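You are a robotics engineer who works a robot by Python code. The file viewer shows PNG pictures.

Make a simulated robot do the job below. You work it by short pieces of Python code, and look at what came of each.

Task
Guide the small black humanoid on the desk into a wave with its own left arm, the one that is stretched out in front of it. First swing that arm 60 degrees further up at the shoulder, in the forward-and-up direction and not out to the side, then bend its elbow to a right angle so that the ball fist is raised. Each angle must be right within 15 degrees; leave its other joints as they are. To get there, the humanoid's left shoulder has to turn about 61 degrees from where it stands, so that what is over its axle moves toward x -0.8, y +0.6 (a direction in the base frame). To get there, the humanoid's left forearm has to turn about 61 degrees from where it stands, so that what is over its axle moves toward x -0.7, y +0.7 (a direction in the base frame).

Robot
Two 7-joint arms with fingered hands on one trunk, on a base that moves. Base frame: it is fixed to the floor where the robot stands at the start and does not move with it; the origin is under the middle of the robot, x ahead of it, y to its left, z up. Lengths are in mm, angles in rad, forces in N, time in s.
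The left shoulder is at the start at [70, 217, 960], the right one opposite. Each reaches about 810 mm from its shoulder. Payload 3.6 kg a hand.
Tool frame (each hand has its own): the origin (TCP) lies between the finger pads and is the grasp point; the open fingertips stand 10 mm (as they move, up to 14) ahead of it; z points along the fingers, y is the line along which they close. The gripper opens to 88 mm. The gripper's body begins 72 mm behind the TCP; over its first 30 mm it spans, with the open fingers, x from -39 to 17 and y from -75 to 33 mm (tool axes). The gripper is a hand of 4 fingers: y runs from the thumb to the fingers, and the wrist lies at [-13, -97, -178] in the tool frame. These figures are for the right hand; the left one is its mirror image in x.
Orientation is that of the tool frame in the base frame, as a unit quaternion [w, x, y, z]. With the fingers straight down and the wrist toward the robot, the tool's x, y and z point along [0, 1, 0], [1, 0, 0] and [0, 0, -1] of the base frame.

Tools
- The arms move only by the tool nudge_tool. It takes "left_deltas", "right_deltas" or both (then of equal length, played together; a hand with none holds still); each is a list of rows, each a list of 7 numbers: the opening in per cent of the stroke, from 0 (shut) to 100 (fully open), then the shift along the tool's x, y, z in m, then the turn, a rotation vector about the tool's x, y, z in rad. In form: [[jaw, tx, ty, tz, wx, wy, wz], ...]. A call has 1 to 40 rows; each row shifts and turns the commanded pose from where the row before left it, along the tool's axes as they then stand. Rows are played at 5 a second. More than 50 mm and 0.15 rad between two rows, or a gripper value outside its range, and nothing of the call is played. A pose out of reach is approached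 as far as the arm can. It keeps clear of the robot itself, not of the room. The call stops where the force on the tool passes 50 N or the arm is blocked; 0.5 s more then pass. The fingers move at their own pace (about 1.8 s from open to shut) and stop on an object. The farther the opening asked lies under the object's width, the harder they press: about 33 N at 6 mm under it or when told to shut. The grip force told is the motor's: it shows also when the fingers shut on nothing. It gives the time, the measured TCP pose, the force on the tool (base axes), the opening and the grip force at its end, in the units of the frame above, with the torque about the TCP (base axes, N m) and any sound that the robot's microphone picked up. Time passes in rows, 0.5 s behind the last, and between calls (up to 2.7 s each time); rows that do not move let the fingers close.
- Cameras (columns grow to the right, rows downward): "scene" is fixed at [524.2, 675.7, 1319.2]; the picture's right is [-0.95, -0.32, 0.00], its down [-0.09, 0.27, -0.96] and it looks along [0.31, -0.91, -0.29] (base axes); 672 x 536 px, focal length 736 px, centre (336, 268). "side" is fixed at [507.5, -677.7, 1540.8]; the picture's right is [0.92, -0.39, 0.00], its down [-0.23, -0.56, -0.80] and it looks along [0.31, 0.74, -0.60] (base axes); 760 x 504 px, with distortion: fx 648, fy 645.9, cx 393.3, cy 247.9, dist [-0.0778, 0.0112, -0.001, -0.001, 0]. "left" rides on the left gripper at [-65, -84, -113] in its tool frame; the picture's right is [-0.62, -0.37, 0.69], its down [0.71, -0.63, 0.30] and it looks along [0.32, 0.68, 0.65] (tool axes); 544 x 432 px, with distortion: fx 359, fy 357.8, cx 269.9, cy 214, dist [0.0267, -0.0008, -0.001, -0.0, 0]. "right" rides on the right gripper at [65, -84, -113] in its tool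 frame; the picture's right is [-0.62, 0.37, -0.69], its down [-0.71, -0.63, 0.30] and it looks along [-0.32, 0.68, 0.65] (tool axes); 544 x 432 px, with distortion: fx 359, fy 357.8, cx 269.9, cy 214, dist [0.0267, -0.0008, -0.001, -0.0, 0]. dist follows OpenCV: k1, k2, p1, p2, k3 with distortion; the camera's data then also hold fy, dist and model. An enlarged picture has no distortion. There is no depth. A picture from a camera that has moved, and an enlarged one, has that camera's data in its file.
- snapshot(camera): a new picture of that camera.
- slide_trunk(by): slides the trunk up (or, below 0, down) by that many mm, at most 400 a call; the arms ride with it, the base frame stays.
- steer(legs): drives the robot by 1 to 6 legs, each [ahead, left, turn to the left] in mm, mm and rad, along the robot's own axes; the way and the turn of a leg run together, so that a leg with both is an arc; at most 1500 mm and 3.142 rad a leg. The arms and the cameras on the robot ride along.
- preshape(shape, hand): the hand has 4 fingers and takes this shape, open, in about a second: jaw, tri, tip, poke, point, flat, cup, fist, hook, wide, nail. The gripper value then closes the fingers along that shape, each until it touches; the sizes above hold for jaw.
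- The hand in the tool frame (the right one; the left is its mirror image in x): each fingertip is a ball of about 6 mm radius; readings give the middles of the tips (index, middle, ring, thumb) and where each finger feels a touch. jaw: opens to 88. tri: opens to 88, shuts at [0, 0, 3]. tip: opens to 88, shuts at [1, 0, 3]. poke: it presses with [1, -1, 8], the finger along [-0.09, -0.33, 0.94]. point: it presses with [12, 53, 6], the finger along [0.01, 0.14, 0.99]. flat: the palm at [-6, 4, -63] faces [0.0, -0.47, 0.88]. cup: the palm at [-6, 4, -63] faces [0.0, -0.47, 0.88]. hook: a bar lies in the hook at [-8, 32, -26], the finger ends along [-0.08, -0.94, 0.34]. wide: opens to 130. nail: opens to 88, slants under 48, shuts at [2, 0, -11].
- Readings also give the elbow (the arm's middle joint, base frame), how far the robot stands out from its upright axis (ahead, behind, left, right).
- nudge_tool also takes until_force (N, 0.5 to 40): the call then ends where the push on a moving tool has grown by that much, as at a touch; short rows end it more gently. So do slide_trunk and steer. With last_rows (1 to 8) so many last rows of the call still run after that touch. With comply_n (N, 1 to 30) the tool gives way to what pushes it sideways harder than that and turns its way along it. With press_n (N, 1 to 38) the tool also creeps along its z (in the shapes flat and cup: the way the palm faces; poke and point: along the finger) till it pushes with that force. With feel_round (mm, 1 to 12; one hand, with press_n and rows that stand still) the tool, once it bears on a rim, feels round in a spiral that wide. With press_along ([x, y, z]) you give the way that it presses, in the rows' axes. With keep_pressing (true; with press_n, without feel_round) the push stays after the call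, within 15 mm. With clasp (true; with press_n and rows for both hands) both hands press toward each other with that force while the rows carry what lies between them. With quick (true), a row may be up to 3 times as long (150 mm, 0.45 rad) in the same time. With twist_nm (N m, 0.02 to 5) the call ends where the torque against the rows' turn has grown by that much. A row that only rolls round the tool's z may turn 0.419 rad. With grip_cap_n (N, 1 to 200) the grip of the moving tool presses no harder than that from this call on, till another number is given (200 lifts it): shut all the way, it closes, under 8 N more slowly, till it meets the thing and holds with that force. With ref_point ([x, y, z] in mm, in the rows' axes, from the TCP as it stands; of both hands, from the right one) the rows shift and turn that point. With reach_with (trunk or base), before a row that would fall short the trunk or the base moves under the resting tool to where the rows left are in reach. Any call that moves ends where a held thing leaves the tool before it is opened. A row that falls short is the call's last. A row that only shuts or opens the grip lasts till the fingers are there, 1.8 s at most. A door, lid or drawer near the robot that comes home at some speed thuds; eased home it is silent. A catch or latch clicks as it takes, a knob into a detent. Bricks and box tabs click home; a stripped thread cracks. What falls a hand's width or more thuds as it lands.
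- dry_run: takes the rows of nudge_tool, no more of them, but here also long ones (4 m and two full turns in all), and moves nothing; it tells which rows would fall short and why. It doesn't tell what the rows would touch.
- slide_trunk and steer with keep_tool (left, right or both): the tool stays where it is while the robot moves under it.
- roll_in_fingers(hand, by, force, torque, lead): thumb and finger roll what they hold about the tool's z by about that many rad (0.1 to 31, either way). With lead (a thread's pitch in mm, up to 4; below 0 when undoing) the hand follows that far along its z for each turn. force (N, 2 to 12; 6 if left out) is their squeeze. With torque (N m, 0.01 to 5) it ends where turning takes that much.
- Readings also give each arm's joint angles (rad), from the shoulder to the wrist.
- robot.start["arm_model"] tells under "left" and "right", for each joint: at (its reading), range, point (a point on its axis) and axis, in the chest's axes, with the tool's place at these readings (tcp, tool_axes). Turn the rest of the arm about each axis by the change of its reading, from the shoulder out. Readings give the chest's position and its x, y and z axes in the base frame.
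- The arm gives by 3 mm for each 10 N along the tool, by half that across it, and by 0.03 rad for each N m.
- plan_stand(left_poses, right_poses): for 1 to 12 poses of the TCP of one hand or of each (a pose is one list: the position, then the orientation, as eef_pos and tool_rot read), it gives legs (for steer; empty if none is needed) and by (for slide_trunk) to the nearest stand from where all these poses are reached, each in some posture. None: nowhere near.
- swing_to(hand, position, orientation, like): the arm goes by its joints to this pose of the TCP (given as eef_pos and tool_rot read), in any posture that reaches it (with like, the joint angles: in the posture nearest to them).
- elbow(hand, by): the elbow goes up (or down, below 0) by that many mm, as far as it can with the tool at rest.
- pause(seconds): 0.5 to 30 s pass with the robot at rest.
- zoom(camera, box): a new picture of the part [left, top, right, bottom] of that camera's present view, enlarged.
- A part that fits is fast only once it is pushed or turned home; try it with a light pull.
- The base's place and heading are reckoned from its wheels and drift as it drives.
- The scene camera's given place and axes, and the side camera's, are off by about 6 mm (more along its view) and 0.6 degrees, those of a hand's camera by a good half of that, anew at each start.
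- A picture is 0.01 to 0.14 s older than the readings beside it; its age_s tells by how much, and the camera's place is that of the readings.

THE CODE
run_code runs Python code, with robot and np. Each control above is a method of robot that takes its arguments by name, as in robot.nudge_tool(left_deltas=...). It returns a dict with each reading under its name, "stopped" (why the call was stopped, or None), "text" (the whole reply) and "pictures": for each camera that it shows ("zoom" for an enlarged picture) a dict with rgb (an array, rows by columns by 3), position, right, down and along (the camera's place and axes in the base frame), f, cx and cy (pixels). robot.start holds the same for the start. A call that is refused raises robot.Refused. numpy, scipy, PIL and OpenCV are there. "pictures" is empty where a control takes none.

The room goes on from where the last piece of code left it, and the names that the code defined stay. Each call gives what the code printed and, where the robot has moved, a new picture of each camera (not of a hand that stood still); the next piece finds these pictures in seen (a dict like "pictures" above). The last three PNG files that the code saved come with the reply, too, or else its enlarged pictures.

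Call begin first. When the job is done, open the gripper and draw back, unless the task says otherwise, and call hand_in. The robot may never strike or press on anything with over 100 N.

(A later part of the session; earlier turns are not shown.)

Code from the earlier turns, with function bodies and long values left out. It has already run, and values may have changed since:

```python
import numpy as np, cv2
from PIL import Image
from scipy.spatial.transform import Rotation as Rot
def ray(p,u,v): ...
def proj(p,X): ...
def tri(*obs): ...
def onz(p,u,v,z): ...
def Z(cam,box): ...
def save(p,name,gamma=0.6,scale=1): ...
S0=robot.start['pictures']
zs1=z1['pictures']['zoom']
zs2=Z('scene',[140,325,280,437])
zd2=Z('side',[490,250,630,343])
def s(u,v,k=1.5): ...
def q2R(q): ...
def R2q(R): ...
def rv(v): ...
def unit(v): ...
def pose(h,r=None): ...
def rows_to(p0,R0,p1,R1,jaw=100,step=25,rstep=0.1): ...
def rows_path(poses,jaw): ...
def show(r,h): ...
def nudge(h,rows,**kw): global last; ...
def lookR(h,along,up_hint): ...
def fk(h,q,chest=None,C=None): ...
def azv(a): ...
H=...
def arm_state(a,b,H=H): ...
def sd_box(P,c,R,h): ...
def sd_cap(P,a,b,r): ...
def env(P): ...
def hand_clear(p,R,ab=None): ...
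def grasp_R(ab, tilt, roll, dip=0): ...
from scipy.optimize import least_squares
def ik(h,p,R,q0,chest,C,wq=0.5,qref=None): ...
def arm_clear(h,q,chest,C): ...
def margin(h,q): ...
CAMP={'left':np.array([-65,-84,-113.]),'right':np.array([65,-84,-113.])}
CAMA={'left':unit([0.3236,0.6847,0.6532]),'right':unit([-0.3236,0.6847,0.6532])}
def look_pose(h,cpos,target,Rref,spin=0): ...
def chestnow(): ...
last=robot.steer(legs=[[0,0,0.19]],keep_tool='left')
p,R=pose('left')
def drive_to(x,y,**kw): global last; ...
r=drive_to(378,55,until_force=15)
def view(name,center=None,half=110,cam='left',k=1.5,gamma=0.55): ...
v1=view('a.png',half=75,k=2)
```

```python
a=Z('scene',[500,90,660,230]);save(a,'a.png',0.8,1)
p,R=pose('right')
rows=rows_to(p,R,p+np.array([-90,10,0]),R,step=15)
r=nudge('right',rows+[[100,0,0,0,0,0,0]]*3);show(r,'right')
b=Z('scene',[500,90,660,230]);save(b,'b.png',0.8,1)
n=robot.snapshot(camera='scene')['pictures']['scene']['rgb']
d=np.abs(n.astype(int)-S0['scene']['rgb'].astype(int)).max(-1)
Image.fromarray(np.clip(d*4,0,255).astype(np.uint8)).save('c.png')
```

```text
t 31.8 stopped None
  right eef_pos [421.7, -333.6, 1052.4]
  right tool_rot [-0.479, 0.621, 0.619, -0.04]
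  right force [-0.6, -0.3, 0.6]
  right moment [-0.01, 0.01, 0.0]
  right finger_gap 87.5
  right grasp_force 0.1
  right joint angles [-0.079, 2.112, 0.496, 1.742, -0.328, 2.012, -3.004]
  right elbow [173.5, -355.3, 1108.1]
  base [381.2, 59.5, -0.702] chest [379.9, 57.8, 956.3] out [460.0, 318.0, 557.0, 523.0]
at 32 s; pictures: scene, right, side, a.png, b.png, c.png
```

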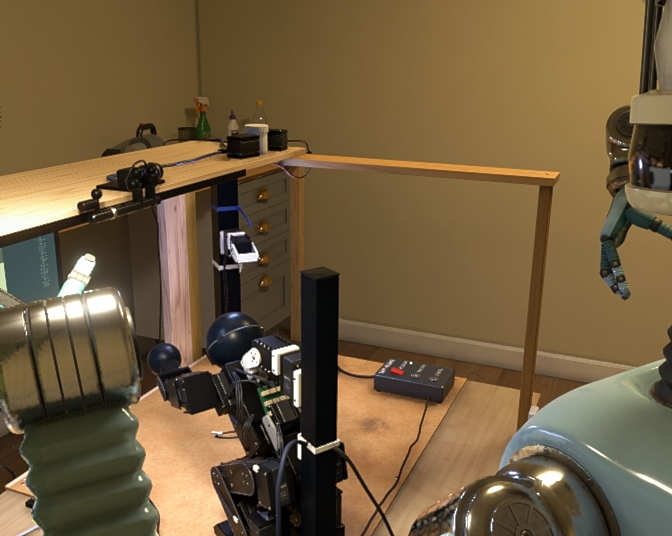

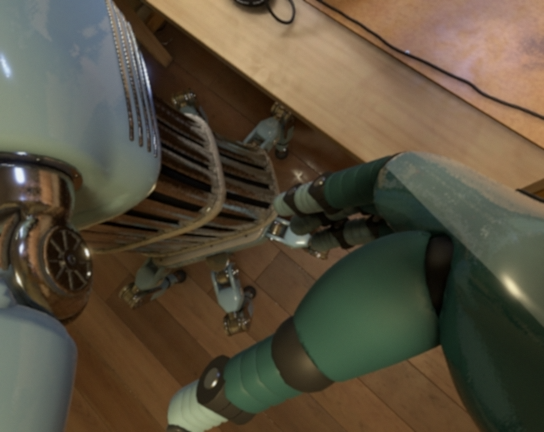

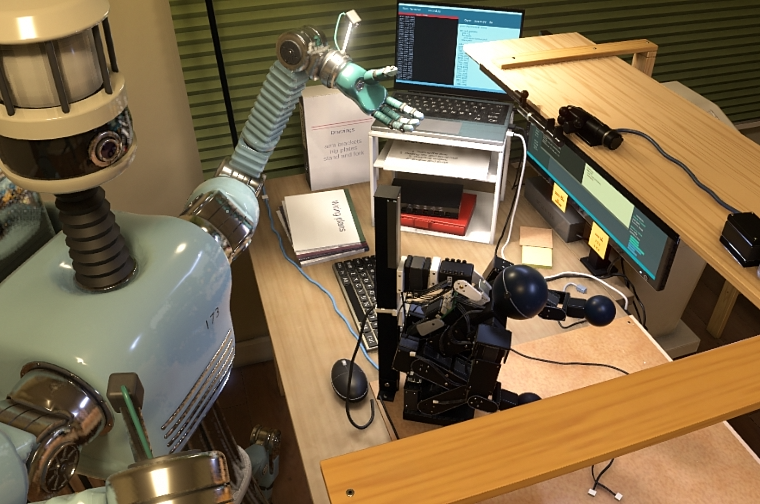

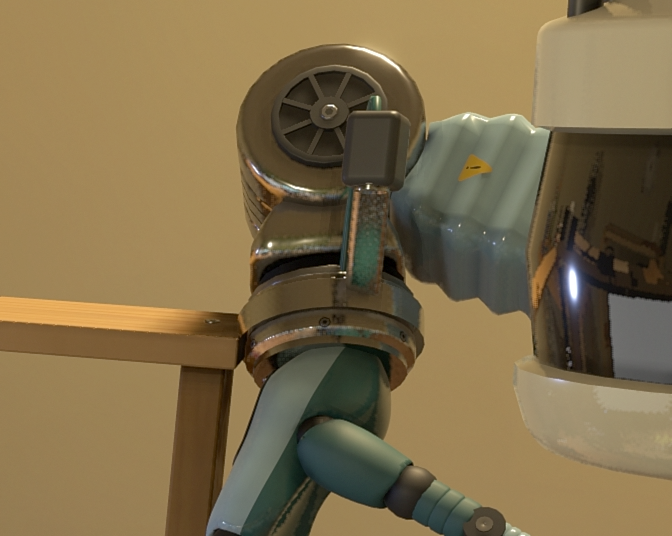

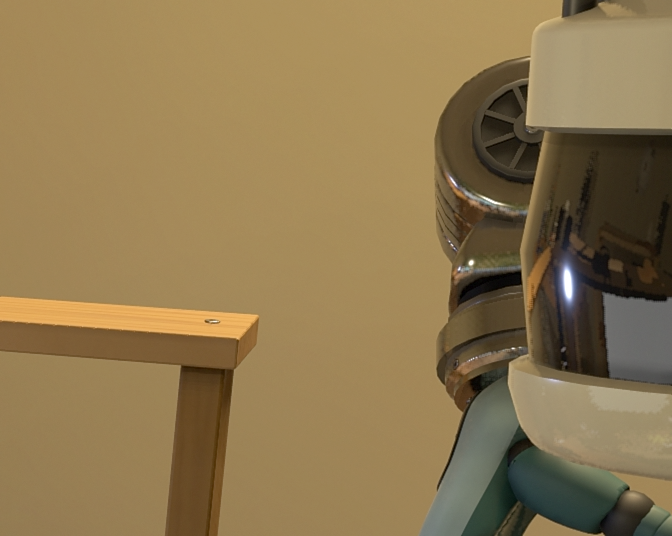

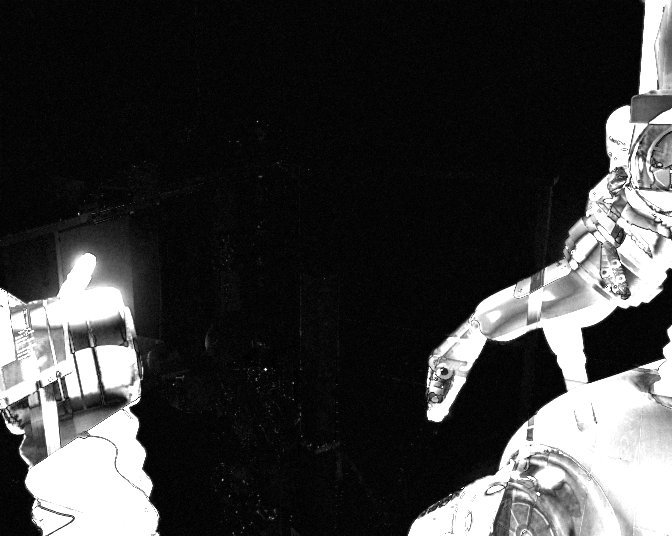

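```python
CR=np.array([-0.6193,-0.3687,0.6933]);CD=np.array([0.7155,-0.6288,0.3047])
def look_px(cpos,target,Rref,px=(370,200),spin=0):
    d=unit(np.array(target,float)-cpos)
    a=Rref@unit(CAMA['left']+CR*(px[0]-270)/359+CD*(px[1]-214)/358)
    ax=np.cross(a,d);ang=np.arctan2(np.linalg.norm(ax),a@d)
    R=rv(d*np.radians(spin))@rv(unit(ax)*ang)@Rref
    return np.array(cpos,float)-R@CAMP['left'],R
def check(poses,ab=(0,0),n=5,verbose=True):
    q=np.array(last['left_joint angles']);ch,C=chestnow()
    for (p0,R0),(p1,R1) in zip(poses[:-1],poses[1:]):
        w=Rot.from_matrix(R0.T@R1).as_rotvec()
        for k in np.linspace(0,1,n+1)[1:]:
            pk=p0+(p1-p0)*k;Rk=R0@rv(w*k)
            q,e=ik('left',pk,Rk,q,ch,C);c=hand_clear(pk,Rk,ab);kk=min(c,key=c.get)
            print(pk.round(),kk,round(c[kk]),'| err',round(e),q.round(2),margin('left',q),arm_clear('left',q,ch,C))
P2=look_px(np.array([985,125,1030.]),[1000,-90,905],grasp_R((0,0),20,28,5),px=(340,190))
P3=look_px(np.array([1090,100,930.]),[1000,-90,905],grasp_R((0,0),20,28,5),px=(340,190))
for P in (P2,P3): print(P[0].round(),(P[0]+P[1]@[13,-97,-178]).round())
check([pose('left'),P2,P3])
```

```text
[955.   5. 936.] [939. 202. 982.]
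[990. -14. 898.] [1062.  172.  863.]
[ 920.  160. 1075.] shelf 90 | err 0 [-0.79  0.93  1.74  2.19  1.98 -1.32  2.44] (0.32, 4) ('desk', 65, array([649., 429., 860.]))
[ 929.  121. 1040.] shelf 67 | err 0 [-0.79  0.93  1.57  2.21  1.99 -1.2   2.25] (0.31, 4) ('desk', 61, array([651., 427., 856.]))
[ 937.   82. 1006.] shelf 54 | err 0 [-0.79  0.97  1.39  2.19  2.   -1.1   2.06] (0.32, 4) ('desk', 63, array([662., 424., 858.]))
[946.  44. 971.] upper 58 | err 0 [-0.78  1.05  1.21  2.13  2.04 -1.    1.85] (0.37, 1) ('desk', 73, array([682., 420., 868.]))
[955.   5. 936.] upper 35 | err 0 [-0.75  1.18  1.01  2.04  2.13 -0.91  1.61] (0.4, 1) ('stand', 86, array([710., 411., 885.]))
[962.   1. 928.] upper 34 | err 0 [-0.68  1.22  0.88  1.93  2.32 -0.92  1.44] (0.47, 1) ('stand', 77, array([722., 404., 888.]))
[969.  -3. 921.] upper 32 | err 0 [-0.59  1.29  0.71  1.81  2.53 -0.96  1.26] (0.33, 5) ('stand', 69, array([737., 395., 895.]))
[976.  -6. 913.] upper 31 | err 0 [-0.5   1.4   0.51  1.68  2.8  -1.02  1.05] (0.06, 5) ('stand', 63, array([756., 385., 914.]))
[983. -10. 906.] upper 29 | err 0 [ 0.03  1.27  0.04  1.54  2.74 -1.17  1.08] (0.13, 5) ('stand', 58, array([769., 361., 877.]))
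[990. -14. 898.] upper 28 | err 0 [ 0.27  1.14 -0.12  1.4   2.69 -1.32  1.09] (0.17, 5) ('desk', 53, array([780., 331., 848.]))
at 32 s; pictures: none, as the robot has not moved
```

```python
print('ball pred',proj(v1,H['B'])*2,'obs (785,416)')
o,d=ray(v1,*s(785,416,2));X=H['B']-o;print('miss',(o+d*(X@d)-H['B']).round(1))
P2=look_px(np.array([980,165,1040.]),[1000,-90,905],grasp_R((0,0),20,28,5),px=(340,190))
check([pose('left'),P2],n=3)
rows=rows_to(*pose('left'),*P2,step=20)
print(robot.dry_run(left_deltas=rows)['text'])
r=nudge('left',rows);show(r,'left')
v2=view('a.png',half=85,k=2)
```

```text
ball pred [763.69966783 357.22713912] obs (785,416)
miss [-7.3 -7.6  8.8]
[ 924.  146. 1057.] shelf 77 | err 0 [-0.77  0.91  1.64  2.19  2.   -1.27  2.3 ] (0.32, 4) ('desk', 58, array([647., 427., 853.]))
[ 938.   94. 1004.] shelf 55 | err 0 [-0.75  0.94  1.36  2.16  2.04 -1.13  1.97] (0.36, 4) ('desk', 54, array([659., 421., 849.]))
[952.  41. 951.] upper 57 | err 0 [-0.7   1.06  1.07  2.04  2.13 -1.03  1.6 ] (0.45, 1) ('desk', 66, array([691., 413., 861.]))
every row is in reach
left fingertips at the last pose, as now bent (base frame): [[985.0, 24.0, 919.0], [975.0, 25.0, 909.0], [966.0, 29.0, 900.0], [921.0, 54.0, 988.0]]
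t 34.5 stopped None
  left eef_pos [950.5, 40.0, 951.9]
  left tool_rot [-0.167, -0.322, -0.573, 0.735]
  left force [0.2, 1.0, 0.5]
  left moment [-0.01, -0.01, -0.03]
  left finger_gap 87.6
  left grasp_force 0.1
  left joint angles [-0.691, 1.068, 1.07, 2.039, 2.128, -1.028, 1.614]
  left elbow [690.4, 414.3, 861.9]
  base [381.2, 59.6, -0.702] chest [379.5, 58.3, 955.7] out [495.0, 318.0, 555.0, 523.0]
at 35 s; pictures: scene, left, side, a.png
```

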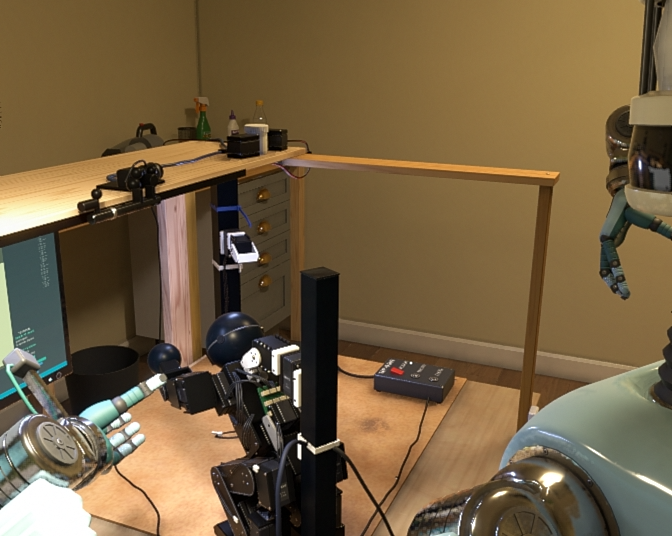

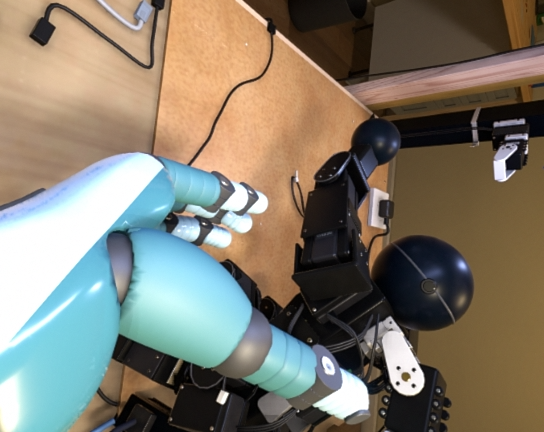

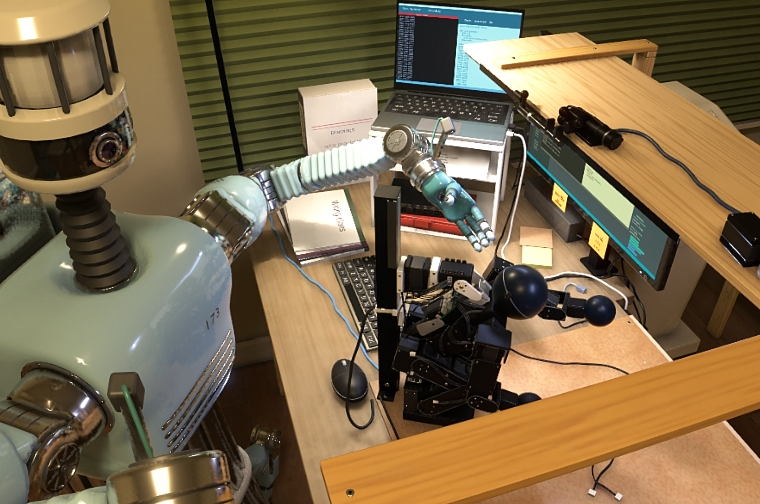

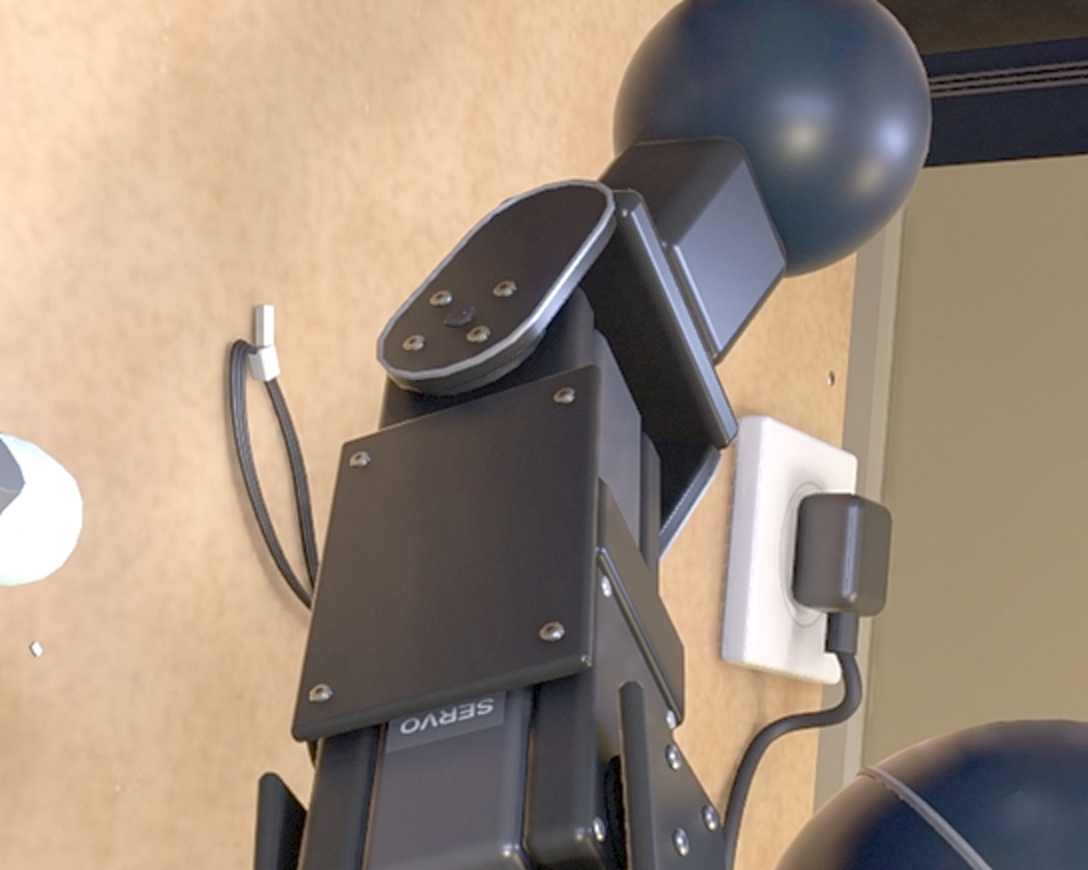

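```python
v2b=Z('left',[240,100,480,340]);save(v2b,'a.png',0.5,2)
def tips(r=None,h='left'):
    r=r or last;p,R=pose(h,r);return p+np.array(r[h+'_fingertips'])@R.T
T2=tips();print(T2.round(1))
ts=Z('scene',[85,355,197,445+10]);td=Z('side',[430,175,544,251])
def mark(p,pts,name,k=1.5,gamma=0.7):
    im=(255*(p['rgb']/255.)**gamma).astype(np.uint8);im=cv2.resize(im,None,fx=k,fy=k,interpolation=cv2.INTER_CUBIC)
    for X in pts:
        u=(proj(p,X)+0.5)*k-0.5;cv2.drawMarker(im,(int(round(u[0])),int(round(u[1]))),(255,0,0),cv2.MARKER_CROSS,14,1)
    Image.fromarray(im).save(name)
mark(ts,T2,'b.png',gamma=1.2);mark(td,T2,'c.png',gamma=1.2)
print(((proj(ts,T2)+.5)*1.5).round(),((proj(td,T2)+.5)*1.5).round())
P3=look_px(np.array([1105,135,935.]),[1000,-90,905],grasp_R((0,0),20,28,5),px=(340,190))
check([pose('left'),P3],n=4)
```

```text
[[983.5  23.8 918.9]
 [973.7  24.5 910.2]
 [963.9  28.2 899.8]
 [919.5  53.2 988.9]]
[[486. 449.]
 [547. 516.]
 [598. 605.]
 [740. 143.]] [[683. 699.]
 [622. 753.]
 [553. 805.]
 [273. 330.]]
[964.  35. 940.] upper 54 | err 0 [-0.6   1.13  0.89  1.89  2.32 -1.06  1.43] (0.54, 5) ('stand', 56, array([710., 404., 864.]))
[978.  30. 927.] stand 39 | err 0 [-0.46  1.21  0.67  1.72  2.53 -1.12  1.25] (0.33, 5) ('stand', 39, array([733., 392., 873.]))
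[992.  25. 915.] stand 26 | err 0 [-0.12  1.24  0.28  1.52  2.67 -1.25  1.13] (0.2, 5) ('stand', 26, array([757., 370., 869.]))
[1006.   20.  903.] stand 17 | err 0 [ 0.25  1.09  0.01  1.31  2.61 -1.45  1.14] (0.25, 5) ('stand', 17, array([778., 328., 840.]))
at 35 s; pictures: a.png, b.png, c.png
```

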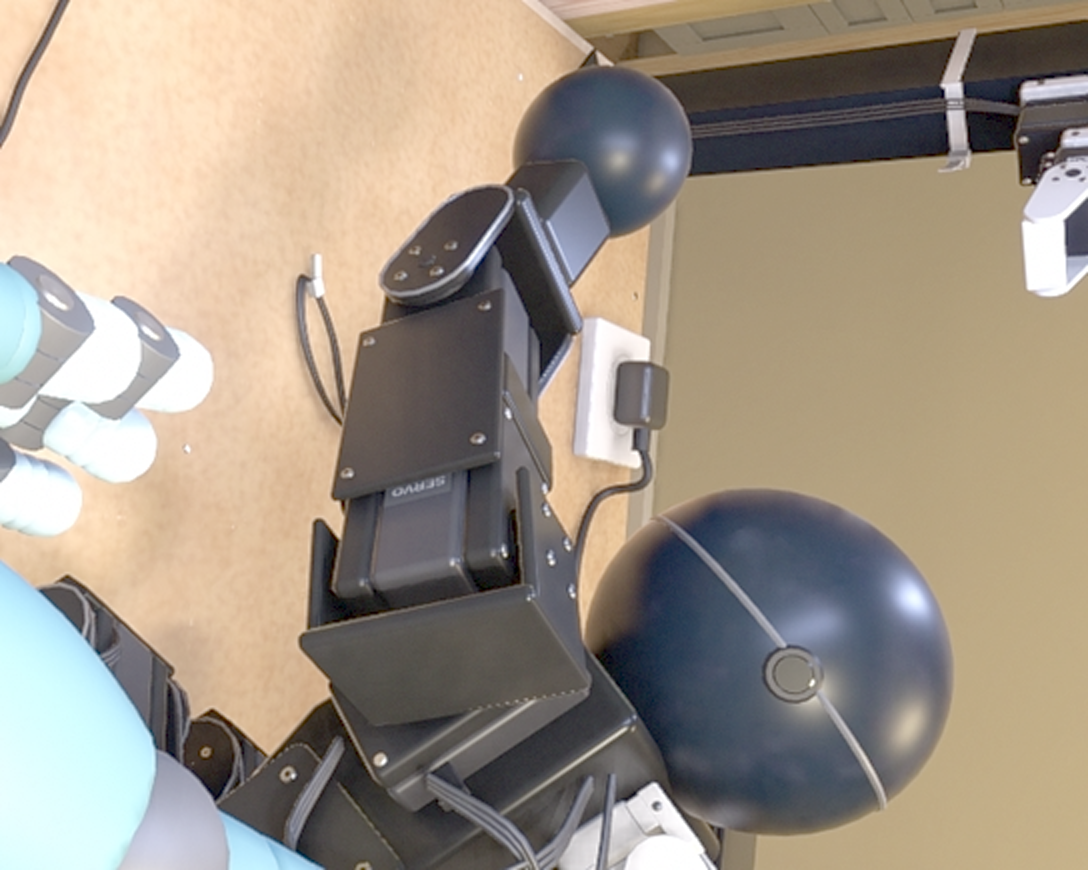

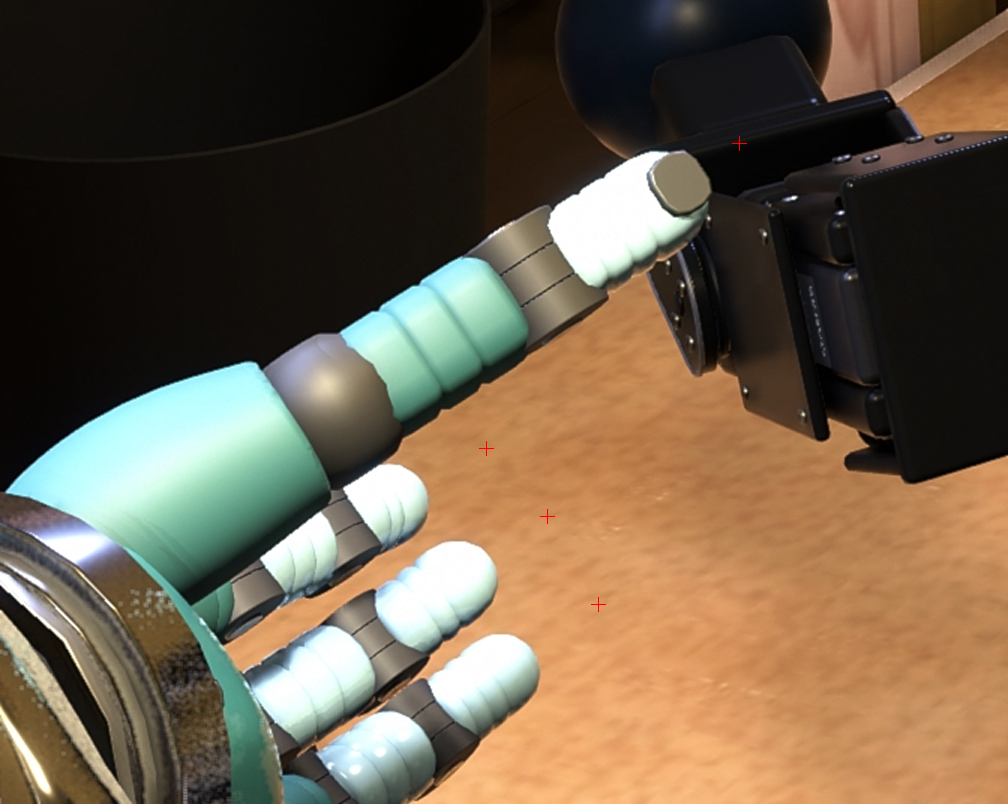

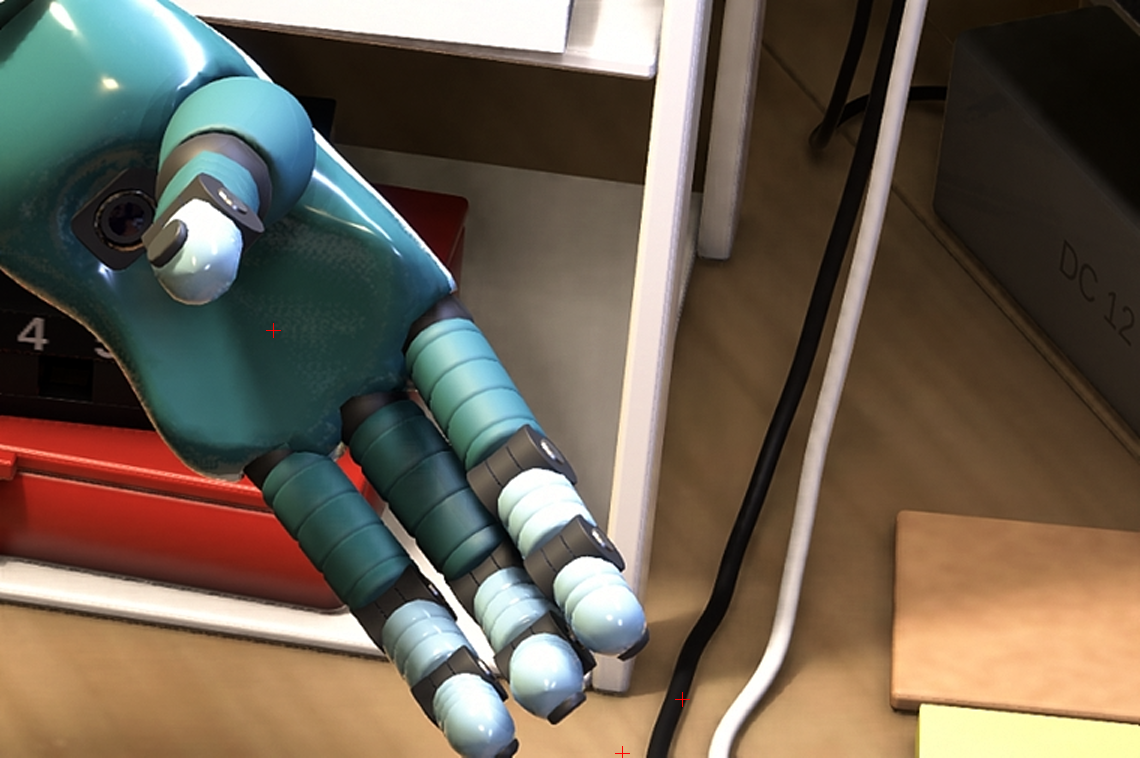

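```python
obsT=[((390,502),(610,617)),((458,580),(546,675)),((501,672),(479,723)),((668,194),(197,262))]
offs=[]
for T,(a,b) in zip(T2,obsT):
    X,e=tri((ts,*s(*a)),(td,*s(*b)));offs.append(T-X);print(X,e,(T-X).round(1))
OFF=np.mean(offs,0);print('robot - fixedcam',OFF.round(1))
for v,uv in ((v1,(785,416)),(v2b,(603,151))):
    o,d=ray(v,*s(*uv,2));X=H['B']+OFF-o;print('miss',(o+d*(X@d)-H['B']-OFF).round(1))
print('ball by hand cam',tri((v1,*s(785,416,2)),(v2b,*s(603,151,2))))
print('elbow by hand cam',tri((v1,*s(550,358,2)),(v2,*s(460,316,2))))
```

```text
[983.4  46.3 921.1] [0.9, 0.9] [  0.1 -22.5  -2.2]
[972.7  47.2 911.5] [0.8, 0.8] [  1.  -22.7  -1.3]
[963.7  51.7 901.1] [0.9, 0.9] [  0.2 -23.5  -1.3]
[917.   73.7 990.5] [0.7, 0.7] [  2.5 -20.5  -1.6]
robot - fixedcam [  1.  -22.3  -1.6]
miss [-2.8 -1.5  1. ]
miss [-3.8 -1.6  1.9]
ball by hand cam (array([1052.7, -168.5,  902. ]), [0.1, 0.1])
elbow by hand cam (array([1015.9,  -97.1,  890.9]), [0.2, 0.2])
at 35 s; pictures: none, as the robot has not moved
```

```python
_env=env
def env(P): return _env(P-OFF)
for k in 'SEB': H[k]=H[k]+OFF
P3=look_px(np.array([1105,80,935.]),[1005,-115,903],grasp_R((0,0),20,28,5),px=(350,190))
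print(P3[0].round(),(P3[0]+P3[1]@[13,-97,-178]).round(),hand_clear(*P3,(0,0)))
check([pose('left'),P3],n=4)
rows=rows_to(*pose('left'),*P3,step=15,rstep=0.07)
print(robot.dry_run(left_deltas=rows)['text'])
```

```text
[1002.  -29.  896.] [1081.  157.  872.] {'monitor': 81.38421715639208, 'shelf': 172.39828381795505, 'rod': 202.30383816987504, 'post': 195.38949327887408, 'stand': 38.48410314231839, 'desk': 78.1978267329755, 'head': 112.55241667015252, 'torso': 81.50603820650446, 'mount': 148.6406151871317, 'upper': 39.55661090815366, 'fore': 44.22839238360686}
[963.  23. 938.] stand 49 | err 0 [-0.6   1.16  0.87  1.89  2.33 -1.03  1.43] (0.54, 5) ('stand', 49, array([716., 403., 871.]))
[976.   6. 924.] stand 41 | err 0 [-0.47  1.3   0.6   1.72  2.6  -1.05  1.21] (0.27, 5) ('stand', 41, array([745., 389., 894.]))
[989. -12. 910.] stand 37 | err 0 [ 0.13  1.18  0.07  1.52  2.54 -1.23  1.21] (0.32, 5) ('stand', 38, array([771., 349., 858.]))
[1002.  -29.  896.] stand 38 | err 0 [ 0.44  1.01 -0.13  1.29  2.48 -1.43  1.19] (0.38, 5) ('desk', 38, array([792., 298., 831.]))
every row is in reach
left fingertips at the last pose, as now bent (base frame): [[1015.0, -65.0, 865.0], [1003.0, -62.0, 857.0], [994.0, -55.0, 848.0], [993.0, 6.0, 931.0]]
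at 35 s; pictures: scene, side
```

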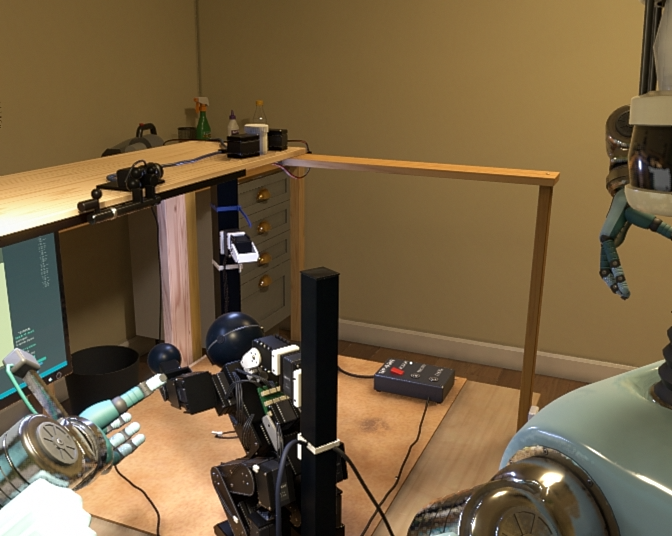

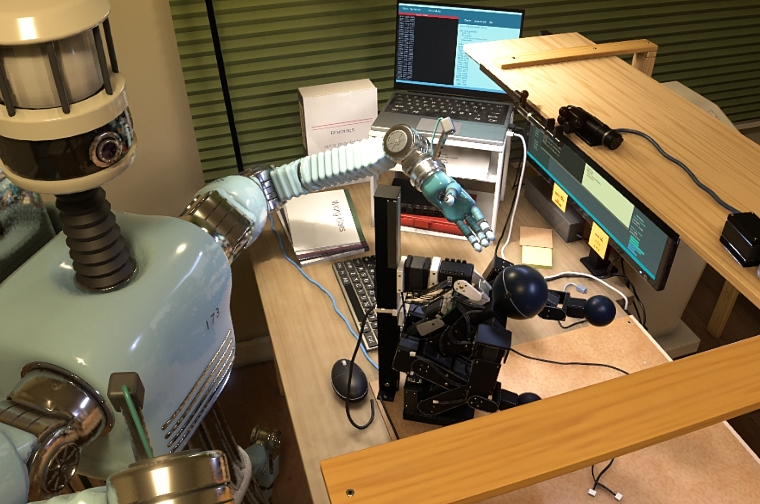

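```python
last=robot.slide_trunk(by=60,keep_tool='left');show(last,'left')
rows=rows_to(*pose('left'),*P3,step=15,rstep=0.07)
n=len(rows)//2
r=nudge('left',rows[:n],until_force=6);show(r,'left')
print(arm_clear('left',r['left_joint angles'],*chestnow()))
if r['stopped'] is None and arm_clear('left',r['left_joint angles'],*chestnow())[1]>25:
    r=nudge('left',rows_to(*pose('left'),*P3,step=15,rstep=0.07),until_force=6);show(r,'left')
    print(arm_clear('left',r['left_joint angles'],*chestnow()))
v3=view('a.png',center=[1005,-115,900],half=150,k=2,gamma=0.5)
T3=tips()
def zoom_at(cam,X,half,off=True):
    p=S0[cam];c=proj(p,np.array(X)-OFF);h,w=p['rgb'].shape[:2];hy=half*h/w
    cx=np.clip(c[0],half,w-half);cy=np.clip(c[1],hy,h-hy)
    return Z(cam,[int(cx-half),int(cy-hy),int(cx+half),int(cy+hy)])
ts3=zoom_at('scene',T3.mean(0),70);td3=zoom_at('side',T3.mean(0),70)
mark(ts3,T3-OFF,'b.png',gamma=1.0);mark(td3,T3-OFF,'c.png',gamma=1.0)
```

```text
t 36.0 stopped None
  left eef_pos [952.7, 40.1, 952.3]
  left tool_rot [-0.168, -0.321, -0.573, 0.735]
  left force [0.3, -0.1, 0.0]
  left moment [0.01, 0.01, -0.02]
  left finger_gap 87.6
  left grasp_force 0.1
  left joint angles [-0.733, 0.995, 0.956, 2.044, 2.119, -0.958, 1.471]
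  left elbow [676.3, 413.5, 902.9]
  base [381.2, 59.5, -0.702] chest [380.2, 59.3, 1012.2] out [495.0, 318.0, 556.0, 521.0]
t 38.2 stopped None
  left eef_pos [973.6, 10.7, 928.5]
  left tool_rot [-0.072, -0.33, -0.496, 0.8]
  left force [0.3, 0.6, -0.1]
  left moment [0.0, 0.01, 0.0]
  left finger_gap 87.6
  left grasp_force 0.1
  left joint angles [-0.422, 1.183, 0.49, 1.723, 2.491, -1.045, 1.143]
  left elbow [731.6, 386.9, 920.8]
  base [381.2, 59.6, -0.702] chest [380.5, 58.2, 1015.6] out [531.0, 318.0, 576.0, 522.0]
('stand', 41, array([732., 388., 921.]))
t 41.0 stopped None
  left eef_pos [1001.9, -30.1, 894.6]
  left tool_rot [0.042, -0.328, -0.39, 0.859]
  left force [-0.3, -0.4, -0.4]
  left moment [-0.03, 0.0, 0.0]
  left finger_gap 87.6
  left grasp_force 0.1
  left joint angles [0.401, 0.97, -0.209, 1.203, 2.499, -1.436, 1.038]
  left elbow [788.7, 294.8, 878.2]
  base [381.2, 59.6, -0.702] chest [379.6, 58.1, 1018.1] out [574.0, 318.0, 574.0, 522.0]
('stand', 40, array([787., 293., 880.]))
at 41 s; pictures: scene, right, left, side, a.png, b.png, c.png
```

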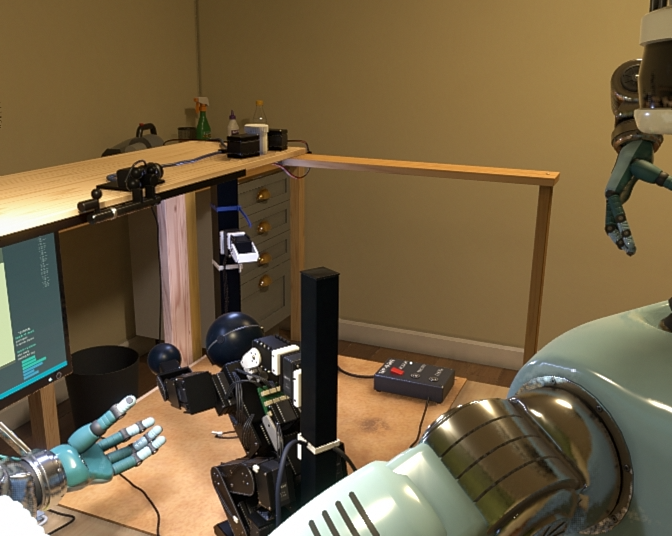

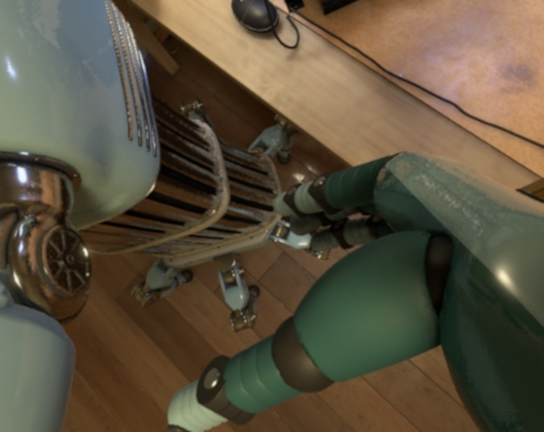

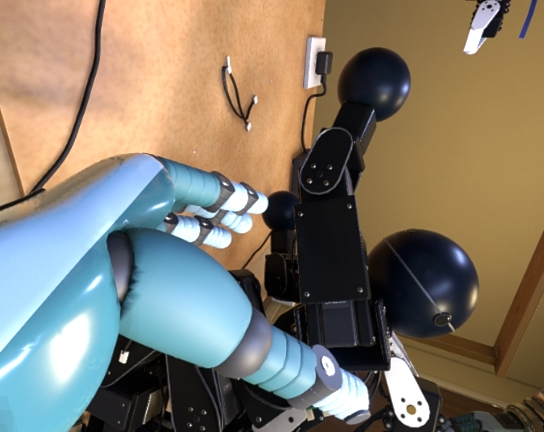

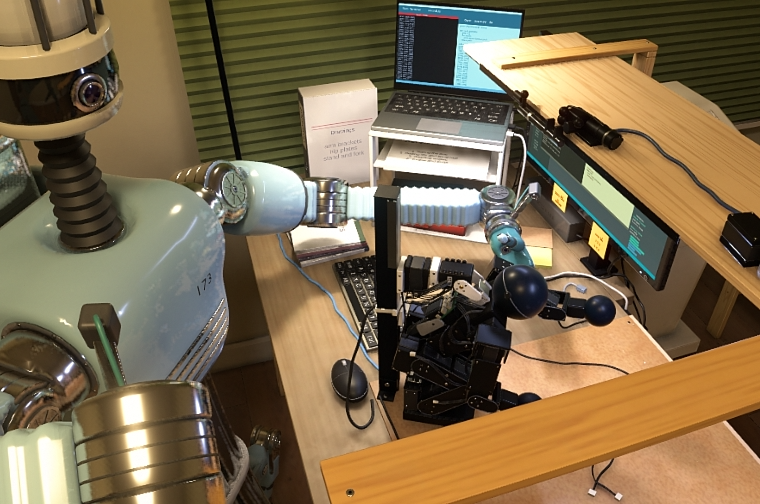

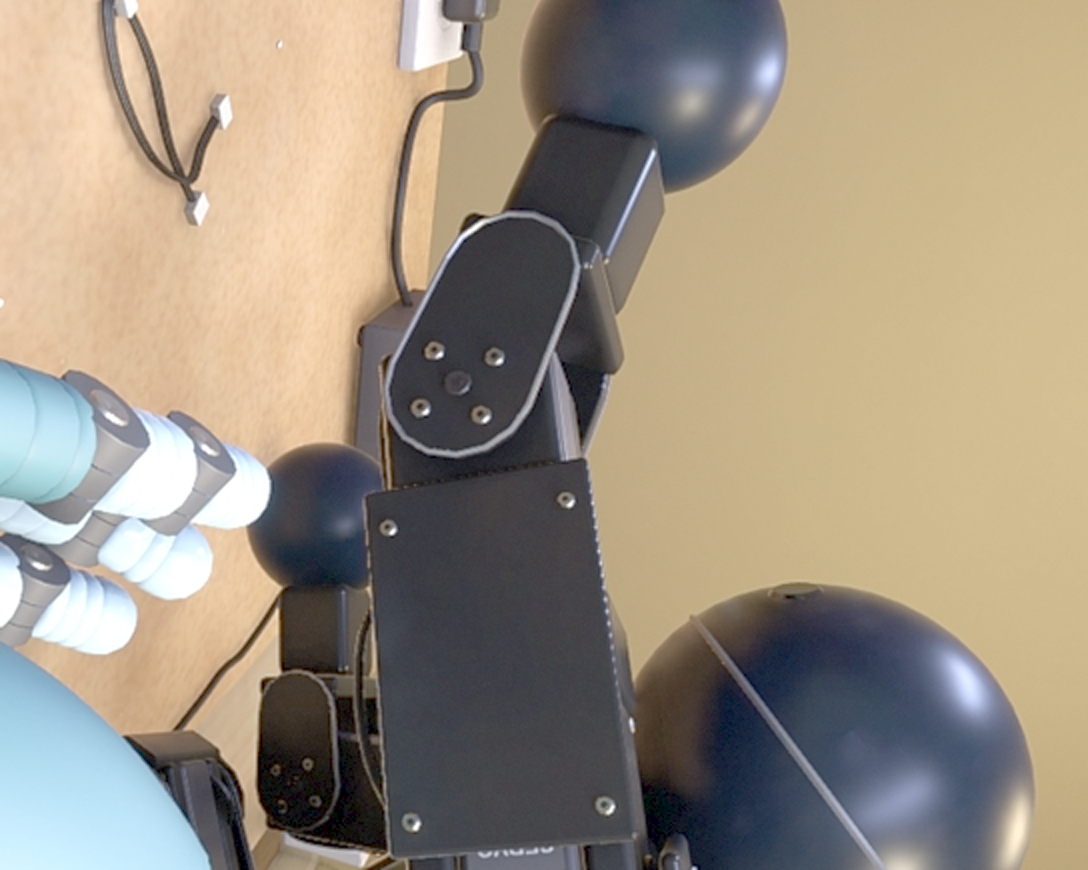

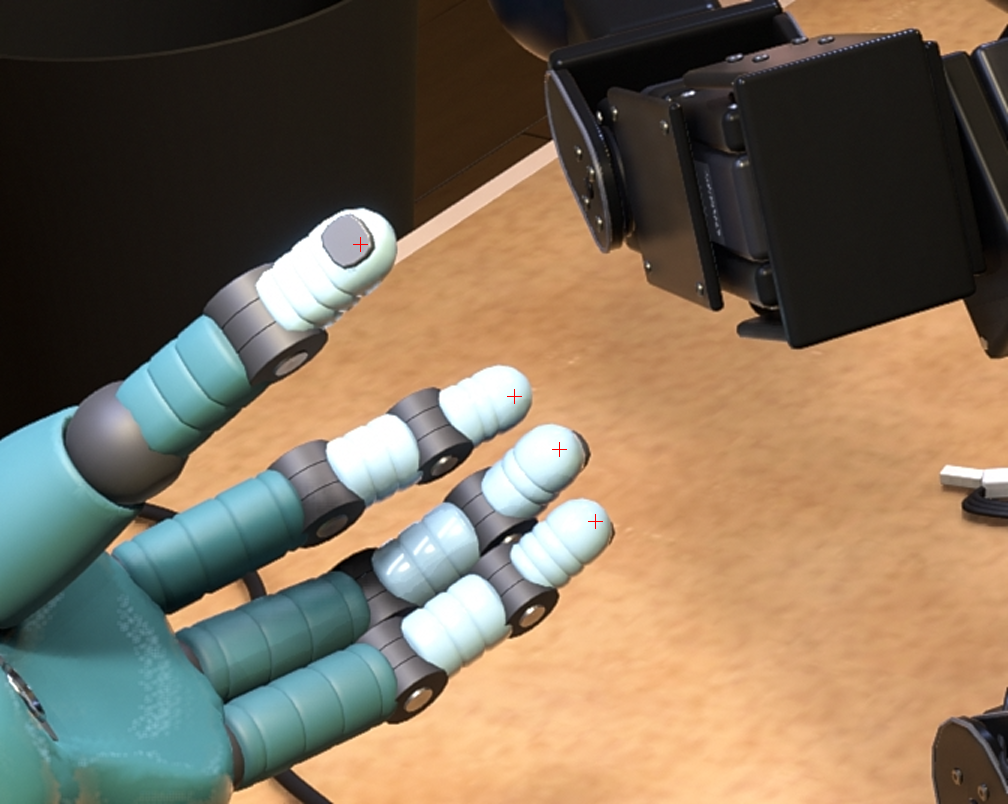

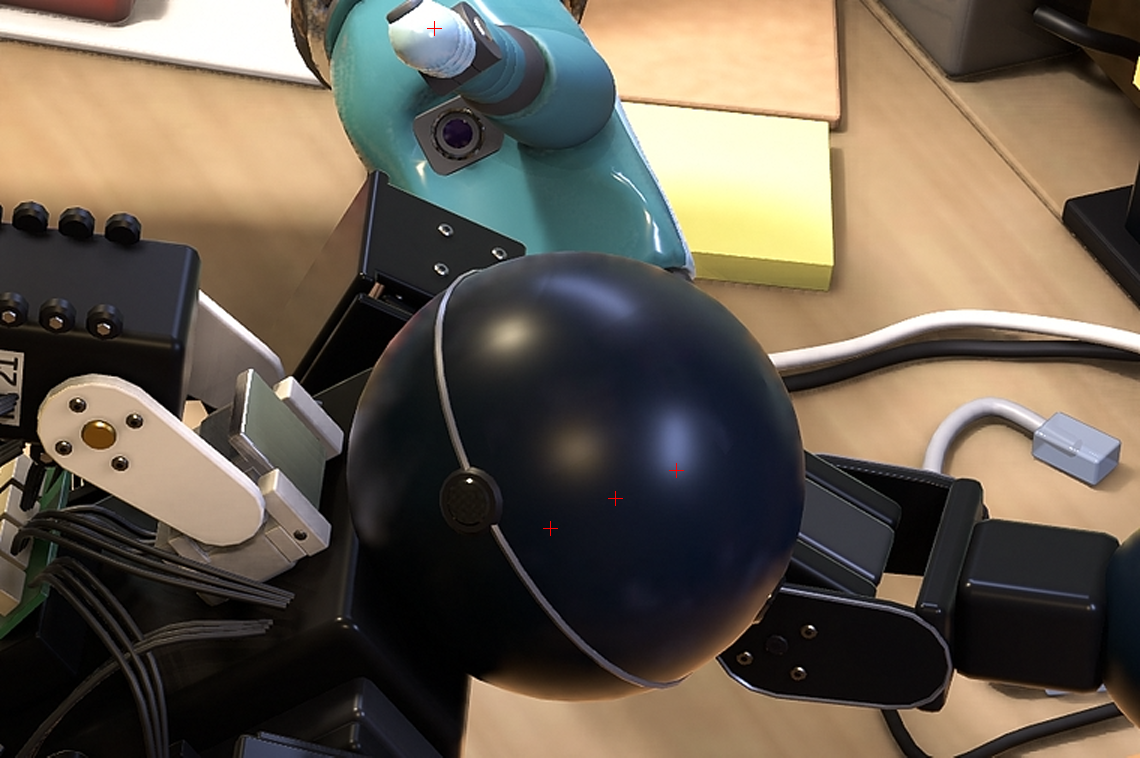

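```python
v3b=Z('left',[200,30,544,400]);save(v3b,'a.png',0.45,2)
vf=Z('left',[150,150,400,432]);mark(vf,T3,'b.png',k=2,gamma=1.0)
OBS=[]
def add(cam,p,k,d):
    for n,uv in d.items(): OBS.append((cam,p,n,np.array(s(*uv,k))))
add('left',v1,2,dict(B=(785,416),Eo=(550,358),p1=(449,386),p2=(575,422),p3=(354,454),p4=(491,494),c1=(452,603),c2=(217,538),c3=(440,765),r1=(482,620),r2=(506,588),r3=(500,643),r4=(478,676)))
add('left',v2,2,dict(Eo=(460,316),p1=(360,459),p2=(564,396),p3=(320,693),p4=(552,632),r1=(680,842),r2=(673,757),r3=(710,818)))
add('left',v2b,2,dict(B=(603,151),Hd=(769,661),c1=(529,588),c2=(302,638),c3=(588,690),c4=(372,725),r4=(572,590)))
add('left',v3,2,dict(Eo=(458,382),p1=(389,527),p2=(566,499),p3=(412,822),p4=(605,805),B=(654,60)))
add('scene',zs2,1.5,dict(B=(178,248),Eo=(164,483),p2=(189,411),p4=(241,426),p1=(225,566),p3=(277,587),c1=(316,377),c2=(368,642),c3=(490,331),c4=(548,594),r1=(337,355),r2=(311,356),r3=(375,340),r4=(402,339)))
add('scene',zs1,1,dict(Hd=(303,111)))
add('side',zd2,1.5,dict(B=(893,493),Hd=(243,340),c1=(50,38),c3=(35,147),r1=(114,96),r2=(167,121),r4=(109,134)))
FIX={}
for i,(a,b) in enumerate(obsT):
    FIX[f'T2{i}']=T2[i];add('scene',ts,1.5,{f'T2{i}':a});add('side',td,1.5,{f'T2{i}':b})
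for i,a in enumerate([(501,397),(551,455),(580,530),(360,247)]):
    FIX[f'T3{i}']=T3[i];add('scene',ts3,1.5,{f'T3{i}':a})
add('side',td3,1.5,{'T33':(424,35)})
names=sorted({o[2] for o in OBS}-set(FIX))
X0=np.array([tri(*[(o[1],*o[3]) for o in OBS if o[2]==n and o[0]!='x'])[0] for n in names])
def corr(cam,p,par):
    q=dict(p);A=np.stack([p['right'],p['down'],p['along']],1)
    if cam=='left':
        t,w=par['left'][:3],par['left'][3:]
        q['position']=p['position']+A@t;A=A@rv(w)
    else:
        t,w=par[cam][:3],par[cam][3:];g=par['g'];Rg_=rv([0,0,g[2]]);c=np.array([380,60,0.])
        q['position']=Rg_@(p['position']+t-c)+c+[g[0],g[1],0];A=Rg_@rv(w)@A
    q['right'],q['down'],q['along']=A.T
    return q
def unpack(x): return dict(left=x[0:6],scene=x[6:12],side=x[12:18],g=x[18:21],X=dict(zip(names,x[21:].reshape(-1,3))))
sig=np.array([3,3,3,.006,.006,.006]+[5,5,5,.008,.008,.008]*2+[25,25,.03])
def resid(x):
    par=unpack(x);r=[]
    for cam,p,n,uv in OBS:
        X=FIX[n] if n in FIX else par['X'][n];q=corr(cam,p,par)
        dist=np.linalg.norm(X-q['position'])
        r.append((proj(q,X)-uv)*dist/p['f']/(1.2 if n in FIX else 0.6))
    return np.concatenate(r+[x[:21]/sig])
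sol=least_squares(resid,np.concatenate([np.zeros(21),X0.ravel()]),x_scale=np.concatenate([sig,np.ones(X0.size)]),loss='soft_l1')
PAR=unpack(sol.x);rr_=resid(sol.x)[:-21].reshape(-1,2)
print({k:np.round(v,3) for k,v in PAR.items() if k!='X'})
for n,X in PAR['X'].items(): print(n,X.round(1))
print([(o[0],o[2],e.round(1).tolist()) for o,e in zip(OBS,rr_) if np.abs(e).max()>1.3])
mark(corr('left',vf,PAR),T3,'c.png',k=2,gamma=1.0)
```

```text
{'left': array([-0.105, -0.507, -0.269, -0.003, -0.002,  0.001]), 'scene': array([-1.264e+00, -3.086e+00, -1.156e+00, -4.000e-03,  5.000e-03,
       -3.000e-03]), 'side': array([ 1.478,  2.827, -0.506, -0.005,  0.004, -0.003]), 'g': array([ 4.79 , -4.275, -0.017])}
B [1053.3 -174.4  898.8]
Eo [1016.5 -104.2  885.9]
Hd [ 927.6 -142.7  955.3]
c1 [950.5 -44.7 943.3]
c2 [937.1 -35.5 901.7]
c3 [930.5 -71.2 943.5]
c4 [916.8 -60.6 901.9]
p1 [996.4 -89.8 880.1]
p2 [1004.6  -95.   906.5]
p3 [967.2 -57.7 896.3]
p4 [975.5 -63.3 922.7]
r1 [954.5 -60.6 939.7]
r2 [962.9 -66.7 935.7]
r3 [955.7 -76.  935.9]
r4 [947.5 -70.3 939.9]
[('left', 'c1', [-0.6, 1.5]), ('left', 'c3', [-1.5, -0.4]), ('left', 'c3', [0.5, -2.5]), ('scene', 'c1', [-1.7, 0.4]), ('scene', 'T22', [1.8, -0.4]), ('scene', 'T32', [0.4, -1.4]), ('side', 'T33', [1.4, -0.4])]
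at 41 s; pictures: a.png, b.png, c.png
```

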